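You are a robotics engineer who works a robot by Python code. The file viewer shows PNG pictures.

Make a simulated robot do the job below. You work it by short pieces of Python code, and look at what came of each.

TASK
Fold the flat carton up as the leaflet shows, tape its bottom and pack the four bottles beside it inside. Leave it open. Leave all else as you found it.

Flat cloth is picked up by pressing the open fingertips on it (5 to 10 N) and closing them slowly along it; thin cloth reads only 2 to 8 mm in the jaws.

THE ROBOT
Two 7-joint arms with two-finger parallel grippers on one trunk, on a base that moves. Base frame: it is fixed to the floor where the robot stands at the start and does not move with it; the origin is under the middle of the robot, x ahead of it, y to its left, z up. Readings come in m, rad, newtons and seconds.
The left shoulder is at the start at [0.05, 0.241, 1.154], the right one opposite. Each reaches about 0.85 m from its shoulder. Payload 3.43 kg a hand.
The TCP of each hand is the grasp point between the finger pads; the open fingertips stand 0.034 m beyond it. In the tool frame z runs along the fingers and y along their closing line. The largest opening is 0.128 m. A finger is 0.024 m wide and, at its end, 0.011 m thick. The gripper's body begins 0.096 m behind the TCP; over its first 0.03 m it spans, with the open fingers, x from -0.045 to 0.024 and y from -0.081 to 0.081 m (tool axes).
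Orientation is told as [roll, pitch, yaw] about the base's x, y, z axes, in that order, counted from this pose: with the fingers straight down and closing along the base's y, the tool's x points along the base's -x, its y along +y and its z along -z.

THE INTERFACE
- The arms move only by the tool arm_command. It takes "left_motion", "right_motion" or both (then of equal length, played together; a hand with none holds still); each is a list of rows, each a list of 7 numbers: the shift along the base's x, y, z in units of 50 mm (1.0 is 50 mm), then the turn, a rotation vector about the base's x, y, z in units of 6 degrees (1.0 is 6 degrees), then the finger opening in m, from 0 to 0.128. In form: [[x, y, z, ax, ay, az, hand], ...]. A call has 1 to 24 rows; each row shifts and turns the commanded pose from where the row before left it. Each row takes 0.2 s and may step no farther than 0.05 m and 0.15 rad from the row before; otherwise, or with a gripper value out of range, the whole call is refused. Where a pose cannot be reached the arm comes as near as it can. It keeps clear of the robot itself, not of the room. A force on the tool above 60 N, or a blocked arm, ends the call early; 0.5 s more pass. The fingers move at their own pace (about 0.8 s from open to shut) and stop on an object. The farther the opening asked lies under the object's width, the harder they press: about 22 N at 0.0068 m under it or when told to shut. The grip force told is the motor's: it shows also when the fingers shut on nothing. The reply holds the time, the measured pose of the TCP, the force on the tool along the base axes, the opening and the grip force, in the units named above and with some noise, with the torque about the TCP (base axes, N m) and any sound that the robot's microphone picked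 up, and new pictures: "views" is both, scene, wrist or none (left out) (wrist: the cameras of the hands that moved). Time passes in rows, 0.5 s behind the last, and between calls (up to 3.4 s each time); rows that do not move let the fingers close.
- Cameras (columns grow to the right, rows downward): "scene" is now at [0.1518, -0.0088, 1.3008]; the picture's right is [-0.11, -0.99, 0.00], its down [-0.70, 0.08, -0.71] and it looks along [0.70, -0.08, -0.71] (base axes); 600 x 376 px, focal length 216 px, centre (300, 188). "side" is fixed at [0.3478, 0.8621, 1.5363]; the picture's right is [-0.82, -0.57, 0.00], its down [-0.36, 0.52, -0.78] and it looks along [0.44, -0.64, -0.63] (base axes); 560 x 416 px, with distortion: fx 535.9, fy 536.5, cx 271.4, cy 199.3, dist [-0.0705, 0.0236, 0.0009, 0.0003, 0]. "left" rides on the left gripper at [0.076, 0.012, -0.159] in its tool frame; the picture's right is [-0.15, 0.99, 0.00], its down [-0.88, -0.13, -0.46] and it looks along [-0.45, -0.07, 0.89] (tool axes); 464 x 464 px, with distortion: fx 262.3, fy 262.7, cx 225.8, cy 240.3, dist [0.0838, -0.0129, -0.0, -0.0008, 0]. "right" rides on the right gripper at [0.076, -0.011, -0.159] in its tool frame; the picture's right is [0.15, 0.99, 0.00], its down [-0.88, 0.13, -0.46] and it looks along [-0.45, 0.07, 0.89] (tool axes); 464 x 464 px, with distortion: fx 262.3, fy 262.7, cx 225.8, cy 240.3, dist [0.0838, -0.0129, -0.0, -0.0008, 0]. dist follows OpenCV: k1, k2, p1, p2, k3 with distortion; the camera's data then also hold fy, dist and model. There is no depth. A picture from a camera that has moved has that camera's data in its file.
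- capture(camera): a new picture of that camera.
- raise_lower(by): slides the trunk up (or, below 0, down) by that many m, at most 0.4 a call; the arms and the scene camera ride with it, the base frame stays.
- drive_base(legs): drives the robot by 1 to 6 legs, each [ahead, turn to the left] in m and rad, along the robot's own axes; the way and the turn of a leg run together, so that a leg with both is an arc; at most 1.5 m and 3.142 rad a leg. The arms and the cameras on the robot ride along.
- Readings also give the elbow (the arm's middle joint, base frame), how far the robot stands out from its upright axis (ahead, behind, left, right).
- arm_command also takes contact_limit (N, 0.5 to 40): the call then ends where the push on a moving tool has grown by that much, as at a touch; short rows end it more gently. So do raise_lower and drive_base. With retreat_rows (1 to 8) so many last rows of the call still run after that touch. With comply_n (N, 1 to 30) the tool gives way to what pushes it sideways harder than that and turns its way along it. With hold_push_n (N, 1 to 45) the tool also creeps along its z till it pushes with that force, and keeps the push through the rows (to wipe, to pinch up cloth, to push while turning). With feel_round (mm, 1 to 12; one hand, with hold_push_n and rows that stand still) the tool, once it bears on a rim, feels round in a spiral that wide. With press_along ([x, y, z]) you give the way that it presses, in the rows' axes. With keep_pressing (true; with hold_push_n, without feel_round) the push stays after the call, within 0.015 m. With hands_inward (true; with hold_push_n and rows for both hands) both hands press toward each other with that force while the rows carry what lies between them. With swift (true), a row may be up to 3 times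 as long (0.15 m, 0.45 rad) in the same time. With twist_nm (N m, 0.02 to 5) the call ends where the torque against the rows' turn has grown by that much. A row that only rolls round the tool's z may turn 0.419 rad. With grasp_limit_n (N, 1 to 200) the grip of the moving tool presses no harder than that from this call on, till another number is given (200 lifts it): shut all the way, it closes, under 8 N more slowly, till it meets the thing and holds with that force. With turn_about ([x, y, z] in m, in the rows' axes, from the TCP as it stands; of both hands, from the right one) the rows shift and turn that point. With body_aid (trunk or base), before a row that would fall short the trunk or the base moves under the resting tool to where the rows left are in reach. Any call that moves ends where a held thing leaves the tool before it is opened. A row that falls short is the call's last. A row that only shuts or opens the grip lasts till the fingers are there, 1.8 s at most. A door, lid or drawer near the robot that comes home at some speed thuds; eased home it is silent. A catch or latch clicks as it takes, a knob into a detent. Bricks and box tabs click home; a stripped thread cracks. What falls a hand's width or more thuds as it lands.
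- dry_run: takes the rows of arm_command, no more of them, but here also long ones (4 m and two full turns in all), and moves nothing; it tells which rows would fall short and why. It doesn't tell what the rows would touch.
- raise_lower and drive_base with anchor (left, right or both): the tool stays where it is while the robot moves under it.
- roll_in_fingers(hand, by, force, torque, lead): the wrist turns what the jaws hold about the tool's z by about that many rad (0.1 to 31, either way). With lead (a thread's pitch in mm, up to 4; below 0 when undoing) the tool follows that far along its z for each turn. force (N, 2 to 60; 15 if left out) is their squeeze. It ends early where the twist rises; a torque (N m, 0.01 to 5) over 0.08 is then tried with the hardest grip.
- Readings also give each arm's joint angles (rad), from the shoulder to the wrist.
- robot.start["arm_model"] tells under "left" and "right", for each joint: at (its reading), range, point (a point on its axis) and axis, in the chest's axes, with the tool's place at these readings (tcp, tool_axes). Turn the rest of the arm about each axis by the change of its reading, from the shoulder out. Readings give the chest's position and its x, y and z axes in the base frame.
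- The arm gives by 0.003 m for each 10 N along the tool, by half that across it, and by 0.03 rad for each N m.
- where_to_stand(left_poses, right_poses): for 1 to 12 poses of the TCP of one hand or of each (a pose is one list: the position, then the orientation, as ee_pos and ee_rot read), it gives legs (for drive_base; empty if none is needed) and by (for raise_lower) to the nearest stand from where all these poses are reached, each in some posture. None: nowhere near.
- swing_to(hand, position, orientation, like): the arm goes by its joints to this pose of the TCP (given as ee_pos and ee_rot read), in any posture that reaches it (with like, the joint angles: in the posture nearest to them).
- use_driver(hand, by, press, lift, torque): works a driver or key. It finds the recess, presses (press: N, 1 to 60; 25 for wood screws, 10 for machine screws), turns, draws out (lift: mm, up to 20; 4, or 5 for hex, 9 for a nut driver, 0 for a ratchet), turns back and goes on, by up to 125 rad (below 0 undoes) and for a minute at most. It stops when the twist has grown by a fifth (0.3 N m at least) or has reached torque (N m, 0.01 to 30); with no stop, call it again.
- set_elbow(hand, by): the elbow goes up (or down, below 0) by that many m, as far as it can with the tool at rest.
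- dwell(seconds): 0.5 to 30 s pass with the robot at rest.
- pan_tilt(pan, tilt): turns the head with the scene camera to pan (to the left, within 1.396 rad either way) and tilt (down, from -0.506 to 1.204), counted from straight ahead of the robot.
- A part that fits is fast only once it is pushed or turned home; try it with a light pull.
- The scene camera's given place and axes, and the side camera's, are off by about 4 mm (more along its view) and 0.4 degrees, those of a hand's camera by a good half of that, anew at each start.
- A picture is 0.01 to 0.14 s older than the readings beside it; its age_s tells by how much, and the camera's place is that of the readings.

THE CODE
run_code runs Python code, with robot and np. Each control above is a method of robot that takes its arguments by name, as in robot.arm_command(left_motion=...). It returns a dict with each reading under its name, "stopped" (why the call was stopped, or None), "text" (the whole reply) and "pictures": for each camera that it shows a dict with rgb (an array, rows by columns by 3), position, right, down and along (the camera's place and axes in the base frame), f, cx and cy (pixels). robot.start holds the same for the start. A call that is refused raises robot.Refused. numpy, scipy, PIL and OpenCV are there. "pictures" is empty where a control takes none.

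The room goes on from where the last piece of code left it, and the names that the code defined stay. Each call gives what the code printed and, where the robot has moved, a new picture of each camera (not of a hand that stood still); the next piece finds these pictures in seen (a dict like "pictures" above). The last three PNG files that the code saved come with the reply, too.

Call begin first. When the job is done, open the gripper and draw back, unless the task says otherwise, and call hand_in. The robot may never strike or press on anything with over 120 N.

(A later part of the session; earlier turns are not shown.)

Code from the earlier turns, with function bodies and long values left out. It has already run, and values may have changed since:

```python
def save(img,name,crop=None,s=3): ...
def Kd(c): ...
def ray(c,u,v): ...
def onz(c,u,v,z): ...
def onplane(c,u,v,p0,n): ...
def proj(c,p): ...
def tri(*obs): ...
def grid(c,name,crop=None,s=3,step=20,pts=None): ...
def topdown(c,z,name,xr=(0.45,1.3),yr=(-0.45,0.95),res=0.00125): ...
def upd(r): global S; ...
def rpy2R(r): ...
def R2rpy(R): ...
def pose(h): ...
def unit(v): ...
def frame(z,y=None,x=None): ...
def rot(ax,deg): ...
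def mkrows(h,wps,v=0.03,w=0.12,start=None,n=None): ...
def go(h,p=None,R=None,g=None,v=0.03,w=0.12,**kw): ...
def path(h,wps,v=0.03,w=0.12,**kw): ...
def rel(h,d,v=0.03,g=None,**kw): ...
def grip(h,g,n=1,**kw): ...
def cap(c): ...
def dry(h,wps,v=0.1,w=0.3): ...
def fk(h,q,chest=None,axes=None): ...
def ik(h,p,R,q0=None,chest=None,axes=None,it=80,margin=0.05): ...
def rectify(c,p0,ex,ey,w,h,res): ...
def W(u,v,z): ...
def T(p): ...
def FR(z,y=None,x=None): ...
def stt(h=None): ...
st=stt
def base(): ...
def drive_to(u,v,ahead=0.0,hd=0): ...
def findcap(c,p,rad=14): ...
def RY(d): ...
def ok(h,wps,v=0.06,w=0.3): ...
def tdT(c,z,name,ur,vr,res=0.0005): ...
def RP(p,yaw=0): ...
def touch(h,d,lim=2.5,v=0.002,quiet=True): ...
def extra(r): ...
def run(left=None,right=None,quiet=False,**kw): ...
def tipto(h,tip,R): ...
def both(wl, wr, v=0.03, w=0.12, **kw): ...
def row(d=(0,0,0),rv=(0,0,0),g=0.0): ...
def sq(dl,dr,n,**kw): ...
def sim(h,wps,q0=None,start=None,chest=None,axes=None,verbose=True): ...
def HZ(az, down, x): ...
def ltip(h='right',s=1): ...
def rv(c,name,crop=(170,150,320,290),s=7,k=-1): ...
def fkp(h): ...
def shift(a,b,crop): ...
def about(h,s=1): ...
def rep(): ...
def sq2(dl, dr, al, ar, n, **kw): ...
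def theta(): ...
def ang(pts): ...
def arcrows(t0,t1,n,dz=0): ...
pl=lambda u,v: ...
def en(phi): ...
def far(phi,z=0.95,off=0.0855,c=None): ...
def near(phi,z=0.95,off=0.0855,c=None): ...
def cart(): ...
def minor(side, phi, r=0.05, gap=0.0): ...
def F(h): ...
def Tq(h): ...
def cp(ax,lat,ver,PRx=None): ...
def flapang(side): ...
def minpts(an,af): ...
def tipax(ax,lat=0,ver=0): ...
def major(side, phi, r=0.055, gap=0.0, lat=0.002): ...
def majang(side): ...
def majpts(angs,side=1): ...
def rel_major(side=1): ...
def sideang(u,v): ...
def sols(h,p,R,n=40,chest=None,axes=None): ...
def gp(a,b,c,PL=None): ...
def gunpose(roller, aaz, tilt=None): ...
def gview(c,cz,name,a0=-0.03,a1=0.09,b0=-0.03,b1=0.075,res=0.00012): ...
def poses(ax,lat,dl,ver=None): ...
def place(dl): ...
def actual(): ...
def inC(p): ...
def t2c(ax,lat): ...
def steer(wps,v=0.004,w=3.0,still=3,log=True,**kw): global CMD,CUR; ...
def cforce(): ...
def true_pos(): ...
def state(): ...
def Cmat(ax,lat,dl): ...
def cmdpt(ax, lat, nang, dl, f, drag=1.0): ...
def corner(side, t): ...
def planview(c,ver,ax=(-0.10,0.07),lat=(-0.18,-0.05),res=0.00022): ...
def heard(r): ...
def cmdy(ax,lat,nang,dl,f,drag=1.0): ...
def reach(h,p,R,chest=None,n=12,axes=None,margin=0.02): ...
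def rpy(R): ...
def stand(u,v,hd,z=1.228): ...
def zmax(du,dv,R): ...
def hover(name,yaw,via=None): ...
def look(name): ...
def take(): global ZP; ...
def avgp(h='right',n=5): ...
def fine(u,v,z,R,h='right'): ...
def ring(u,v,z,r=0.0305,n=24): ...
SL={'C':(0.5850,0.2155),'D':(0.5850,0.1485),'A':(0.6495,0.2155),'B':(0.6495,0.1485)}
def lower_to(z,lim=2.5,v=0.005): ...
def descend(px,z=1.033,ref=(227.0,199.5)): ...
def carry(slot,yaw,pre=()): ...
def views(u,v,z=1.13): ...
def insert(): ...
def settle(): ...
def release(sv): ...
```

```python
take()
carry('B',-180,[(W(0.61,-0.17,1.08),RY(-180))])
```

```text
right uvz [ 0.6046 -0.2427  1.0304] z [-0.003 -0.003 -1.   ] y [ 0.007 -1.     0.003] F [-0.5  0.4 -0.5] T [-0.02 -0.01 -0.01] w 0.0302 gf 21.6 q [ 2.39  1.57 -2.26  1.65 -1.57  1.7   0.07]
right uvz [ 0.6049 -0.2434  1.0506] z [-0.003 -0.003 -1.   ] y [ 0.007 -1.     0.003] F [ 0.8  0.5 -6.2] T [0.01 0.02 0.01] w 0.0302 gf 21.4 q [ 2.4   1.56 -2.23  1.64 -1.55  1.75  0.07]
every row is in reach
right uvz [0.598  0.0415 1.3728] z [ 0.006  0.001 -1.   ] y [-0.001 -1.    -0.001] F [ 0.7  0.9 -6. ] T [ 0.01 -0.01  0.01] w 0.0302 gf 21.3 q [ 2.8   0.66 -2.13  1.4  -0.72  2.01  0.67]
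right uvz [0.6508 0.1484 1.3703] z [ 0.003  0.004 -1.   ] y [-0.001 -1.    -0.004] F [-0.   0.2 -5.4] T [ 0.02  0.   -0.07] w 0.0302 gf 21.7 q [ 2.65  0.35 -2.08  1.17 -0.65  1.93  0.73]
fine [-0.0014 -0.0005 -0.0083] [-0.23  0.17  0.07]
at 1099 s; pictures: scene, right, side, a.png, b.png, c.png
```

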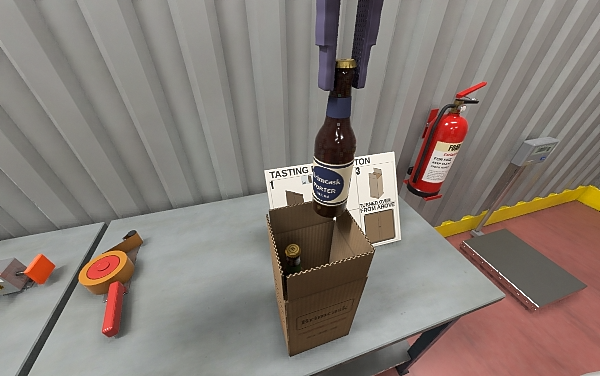

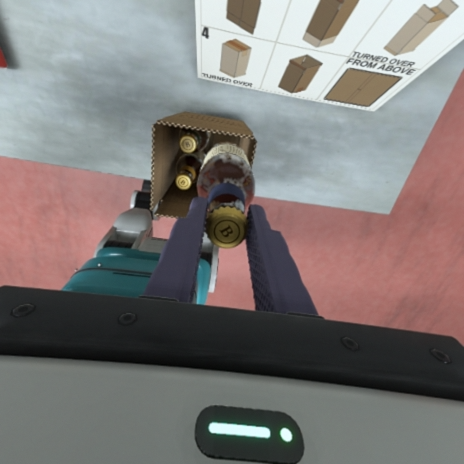

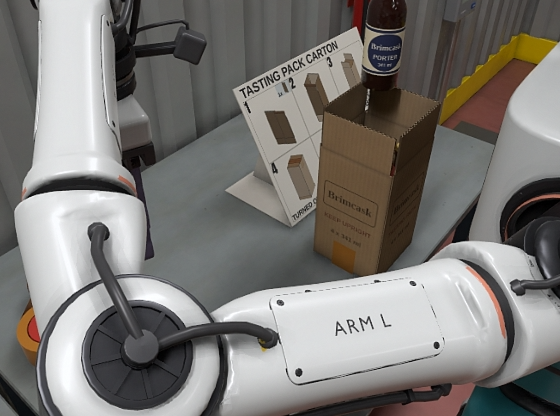

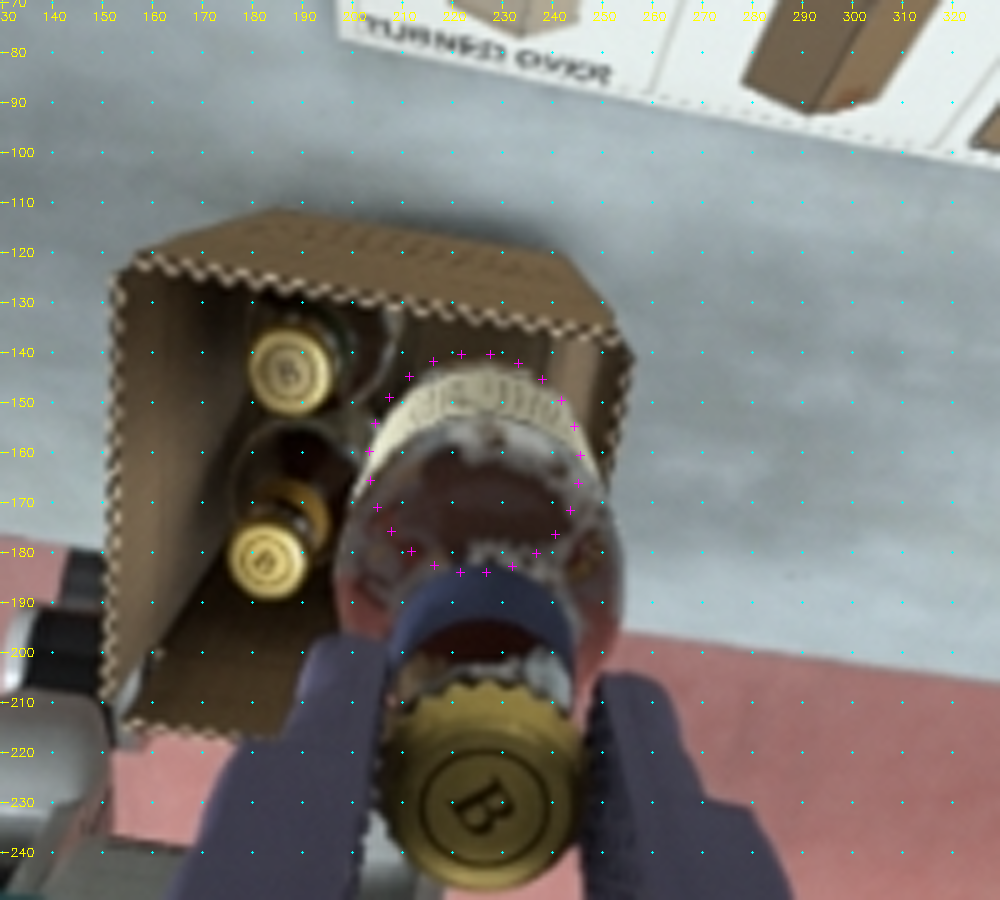

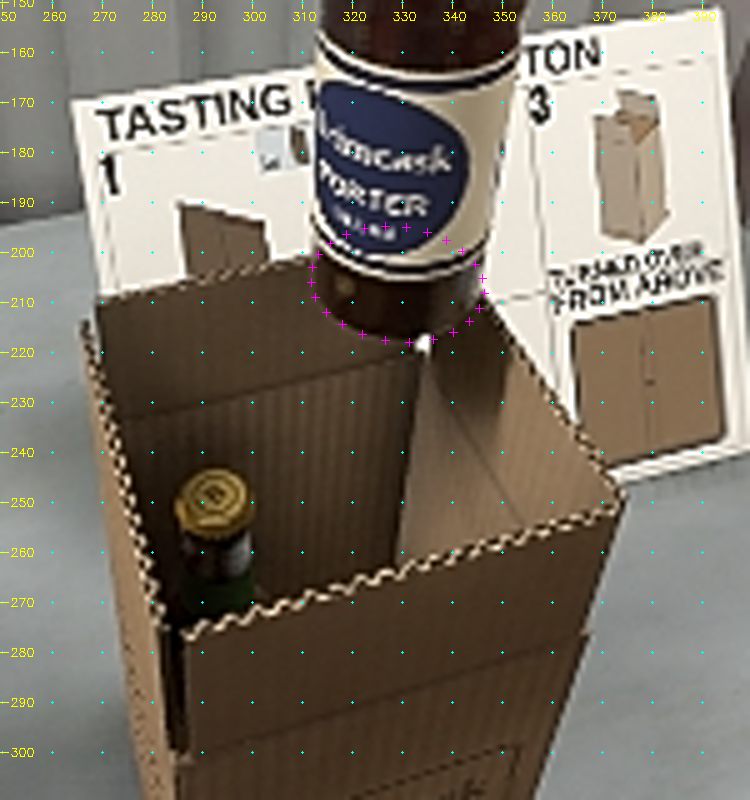

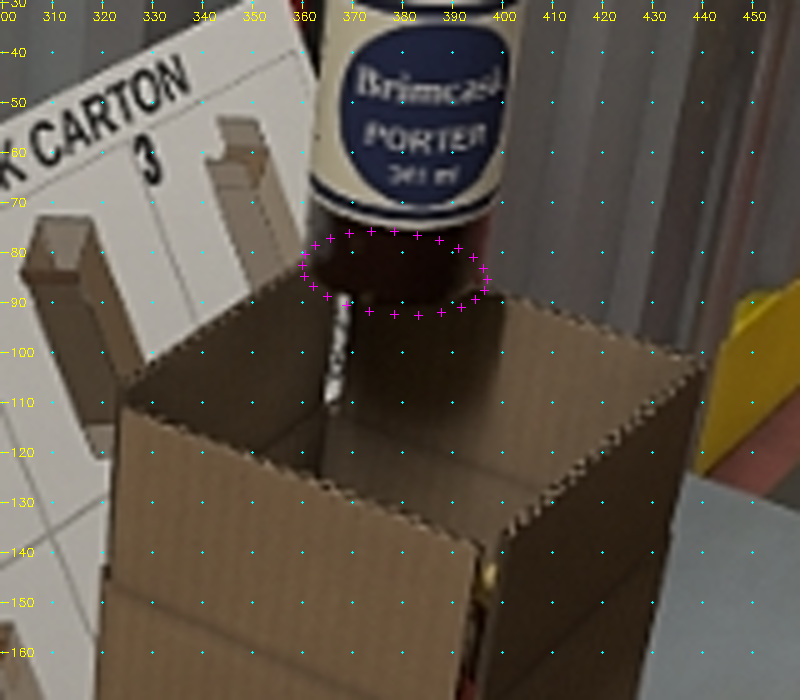

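```python
r=rel('right',W(0.0025,0,0),v=0.003,quiet=True)
okk=insert()
print(okk)
```

```text
right uvz [0.6524 0.1482 1.2695] z [-0.009 -0.001 -1.   ] y [-0.    -1.     0.001] F [ 0.   0.7 -5.4] T [ 0.   -0.03 -0.02] w 0.0302 gf 22.2 q [ 2.6   0.48 -2.14  1.53 -0.7   1.66  0.82]
right uvz [0.652  0.1476 1.0749] z [-0.009 -0.001 -1.   ] y [-0.    -1.     0.001] F [-0.5 -0.2 -4.7] T [0.   0.   0.01] w 0.0302 gf 21.3 q [ 2.3   0.59 -2.2   1.91 -1.04  1.25  1.04]
STOP 0 stopped in row 21 (right hand): the force on the tool changed by as much as was asked; the commanded
right uvz [0.6517 0.147  1.0389] z [-0.009 -0.001 -1.   ] y [-0.    -1.     0.001] F [ 0.1 -0.5 -5.2] T [-0.01  0.02  0.02] w 0.0302 gf 21.7 q [ 2.19  0.6  -2.18  1.93 -1.15  1.22  1.1 ]
above pick height 0.008499999999999952
True
at 1118 s; pictures: scene, right, side
```

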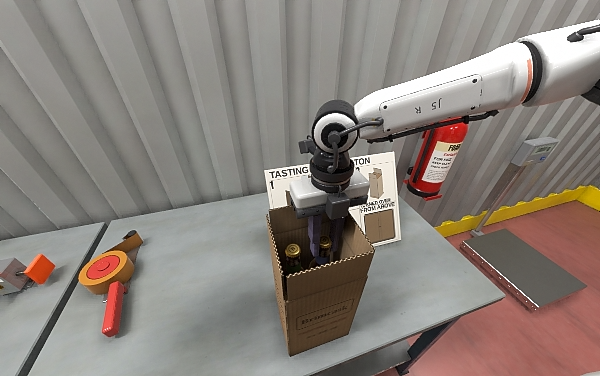

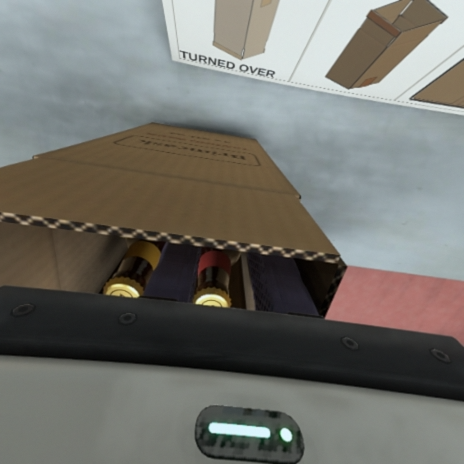

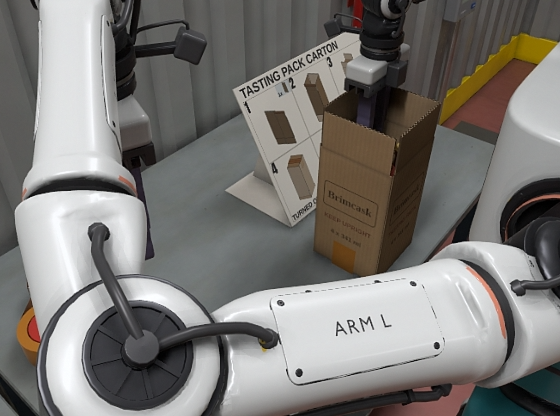

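```python
if settle():
    release(+1)
    r=go('right',W(0.555,0.172,1.21),RY(-180),0.08,v=0.02)
    c=cap('right'); save(c,'a.png',(60,0,360,280),3)
    tdT(c,1.031,'b.png',(0.51,0.73),(0.07,0.29),res=0.0003)
```

```text
z 1.0389 Fz -3.3
z 1.0388 Fz -0.5
right uvz [0.6505 0.1494 1.0375] z [-0.009 -0.001 -1.   ] y [-0.    -1.     0.001] F [-0.4  0.1  1.1] T [ 0.01 -0.01  0.04] w 0.0413 gf 0.1 q [ 2.19  0.6  -2.18  1.94 -1.15  1.21  1.1 ]
right uvz [0.6505 0.1469 1.1964] z [-0.009 -0.001 -1.   ] y [-0.    -1.     0.001] F [ 0.7 -0.1 -0.7] T [-0.02  0.02  0.01] w 0.0413 gf 0.1 q [ 2.4   0.59 -2.    1.72 -0.89  1.57  0.98]
right uvz [0.5573 0.1737 1.2111] z [ 0.007 -0.003 -1.   ] y [-0.    -1.     0.003] F [ 0.9 -0.9  0.2] T [-0.03  0.01 -0.03] w 0.0801 gf 0.0 q [ 2.57  0.63 -1.93  2.   -0.76  1.53  1.21]
at 1127 s; pictures: scene, right, side, a.png, b.png
```

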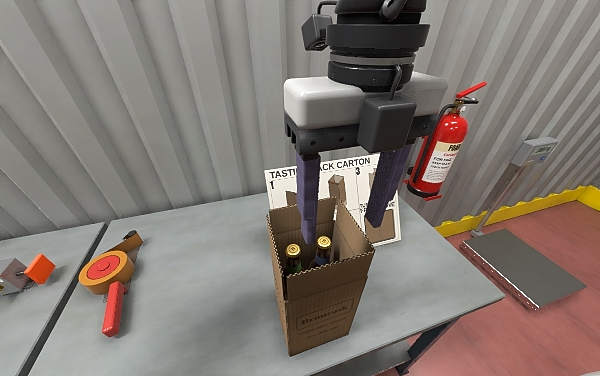

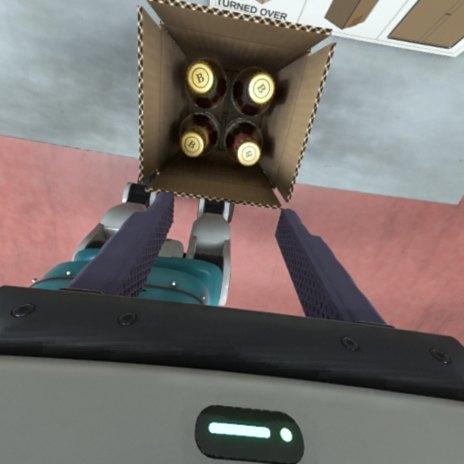

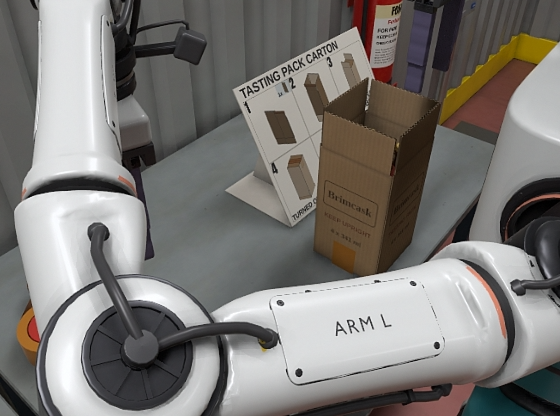

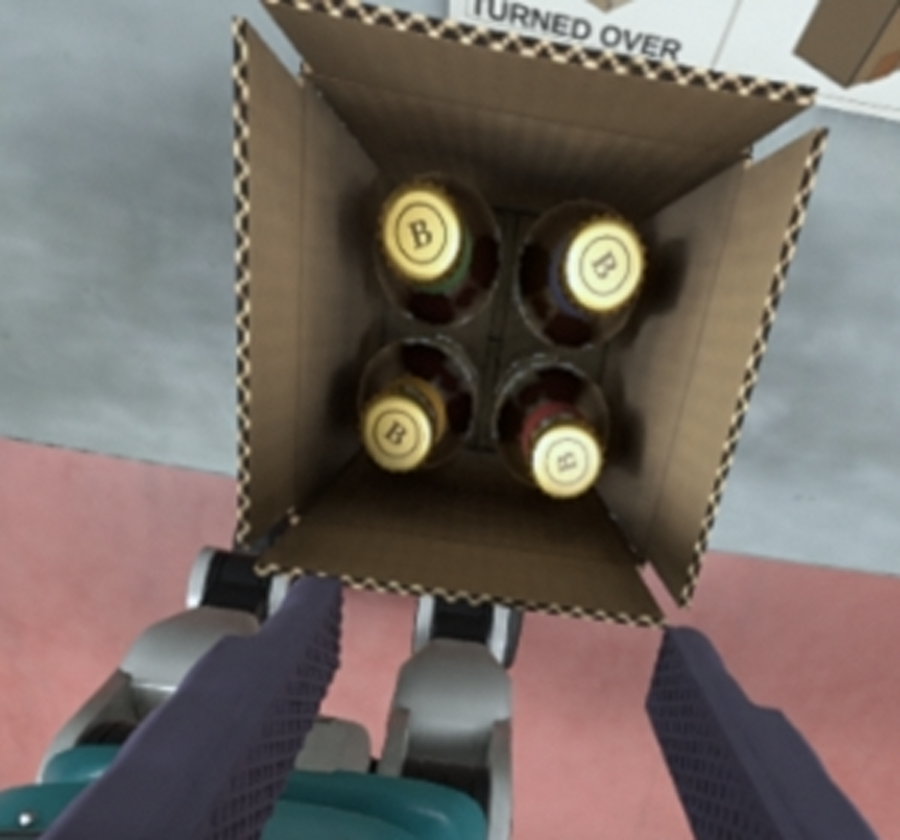

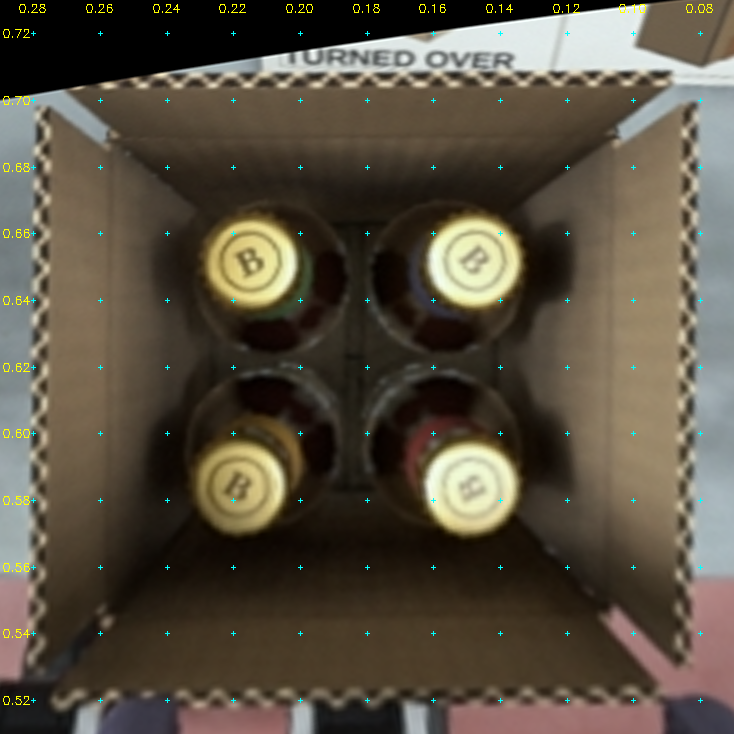

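```python
wps=[(W(0.58,0.0,1.22),RY(-150),0.08),(W(0.60,-0.06,1.20),RY(-100),0.08)]
if ok('right',wps): r=path('right',wps,v=0.025)
r=grip('left',0.08,2)
r=upd(robot.drive_base(legs=[[-0.35,0.0]])); print(r['stopped'],base())
r=upd(robot.pan_tilt(pan=0.0,tilt=0.55))
r=upd(robot.dwell(seconds=2))
cs=cap('side'); s0=robot.start['pictures']['side']['rgb']
save(np.hstack([s0,cs['rgb']]),'a.png',None,1.6)
save((0.5*s0+0.5*cs['rgb']).astype(np.uint8),'b.png',None,2)
save(cap('scene'),'c.png',(100,60,500,340),2.5)
st('left'); st('right')
```

```text
every row is in reach
right uvz [ 0.5977 -0.0592  1.1988] z [-0.001 -0.001 -1.   ] y [ 0.985 -0.171 -0.001] F [-0.1 -0.2  0.1] T [ 0.02 -0.01 -0.02] w 0.0801 gf 0.1 q [ 2.42  1.22 -1.89  1.87 -1.14  1.95 -0.71]
left uvz [0.6586 0.654  1.1775] z [-0.001  0.001 -1.   ] y [-0.928  0.372  0.001] F [-0.4 -0.1  0.2] T [0.03 0.02 0.01] w 0.0799 gf 0.1 q [ 2.01  1.09 -1.54  1.71 -1.3   1.95 -1.27]
None (array([-0.1133,  0.3059]), np.float64(-0.04095814055966818))
left uvz [0.3121 0.6527 1.1766] z [ 0.002  0.001 -1.   ] y [-0.927  0.375 -0.001] F [0.1 1.3 0.3] T [ 0.   -0.01  0.02] w 0.0799 gf 0.1 q [ 2.01  1.09 -1.54  1.71 -1.3   1.95 -1.27]
right uvz [ 0.2508 -0.0604  1.1988] z [-0.001  0.001 -1.   ] y [ 0.985 -0.175 -0.001] F [ 0.7  0.8 -0.5] T [0.   0.   0.02] w 0.0801 gf 0.1 q [ 2.42  1.22 -1.89  1.87 -1.15  1.95 -0.71]
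at 1137 s; pictures: scene, right, left, side, a.png, b.png, c.png
```

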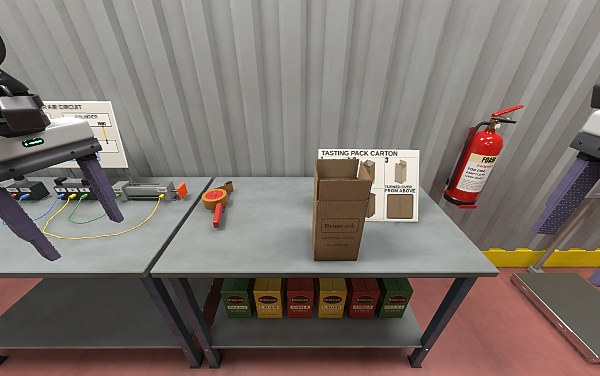

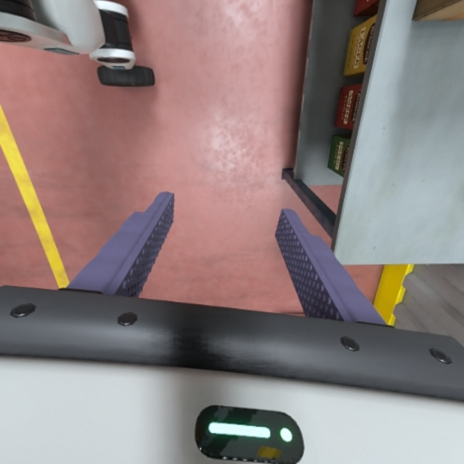

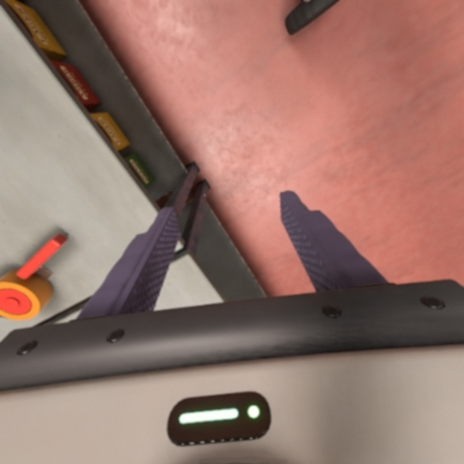

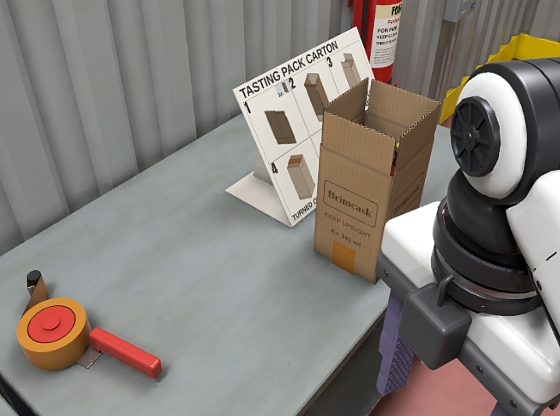

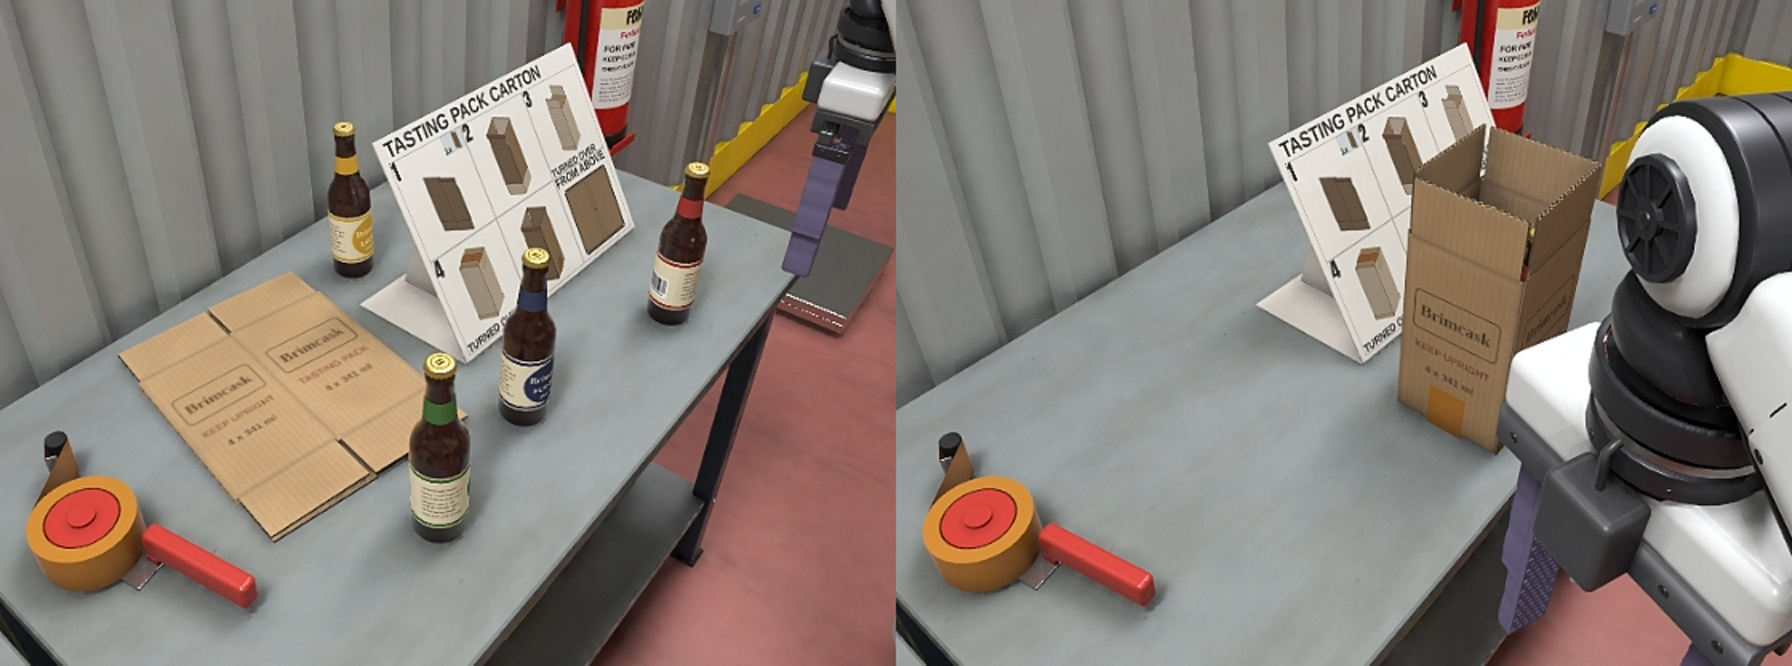

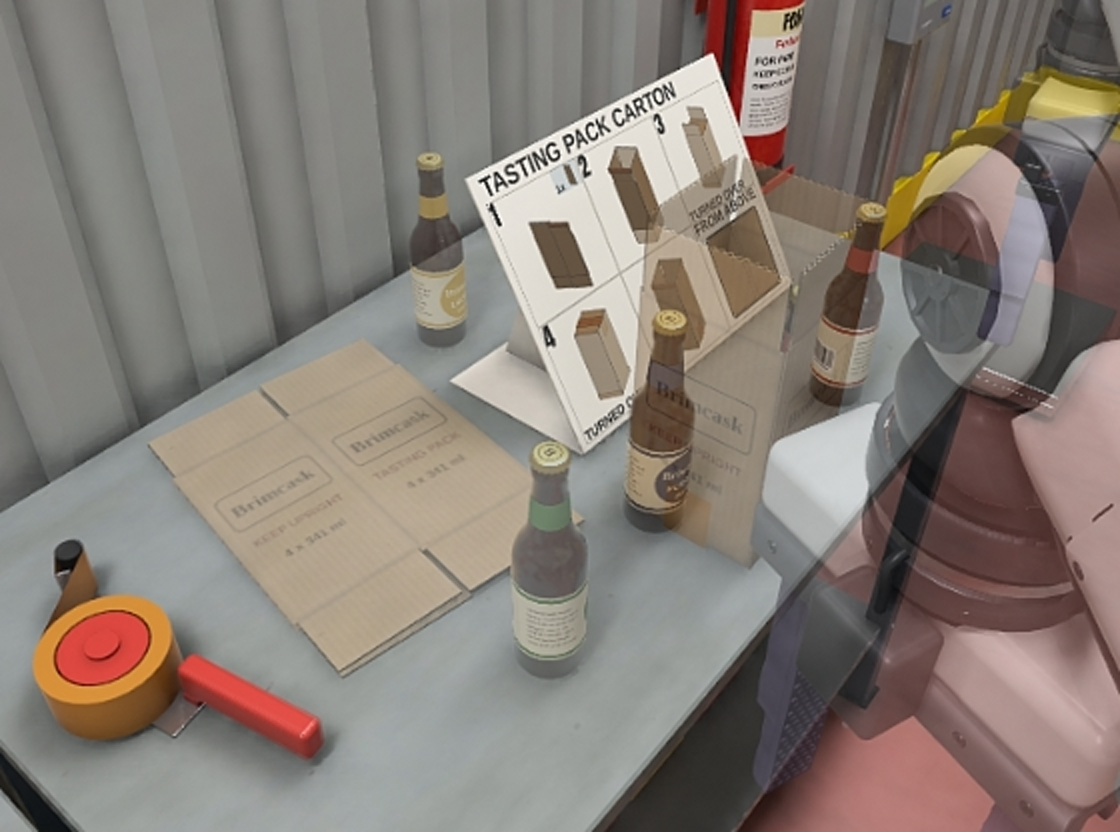

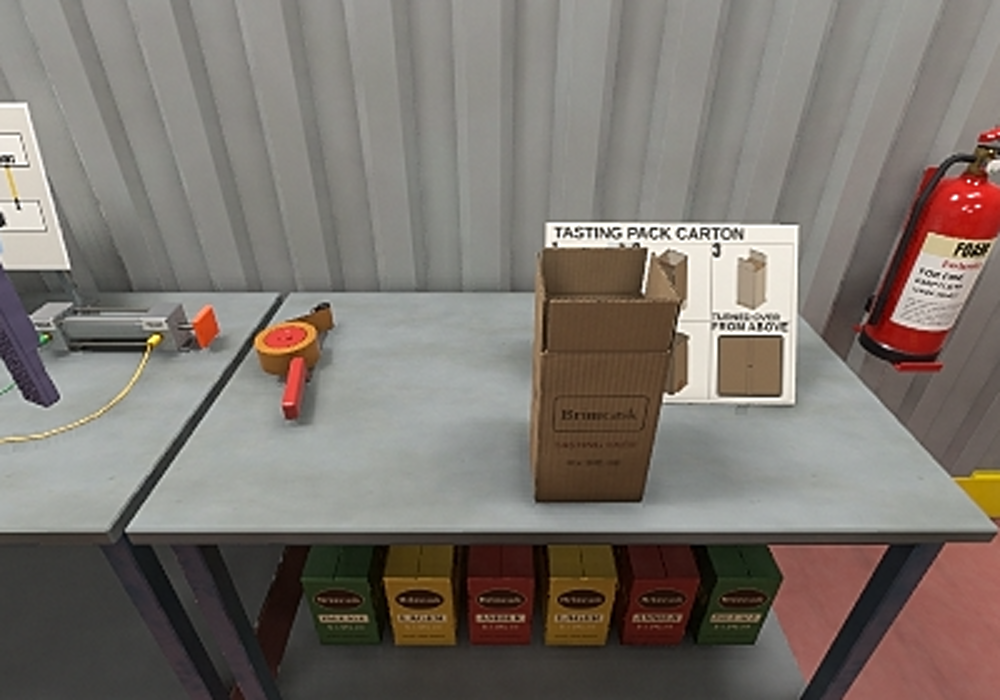

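Request:
hand_in()

```text
Handed in.
```

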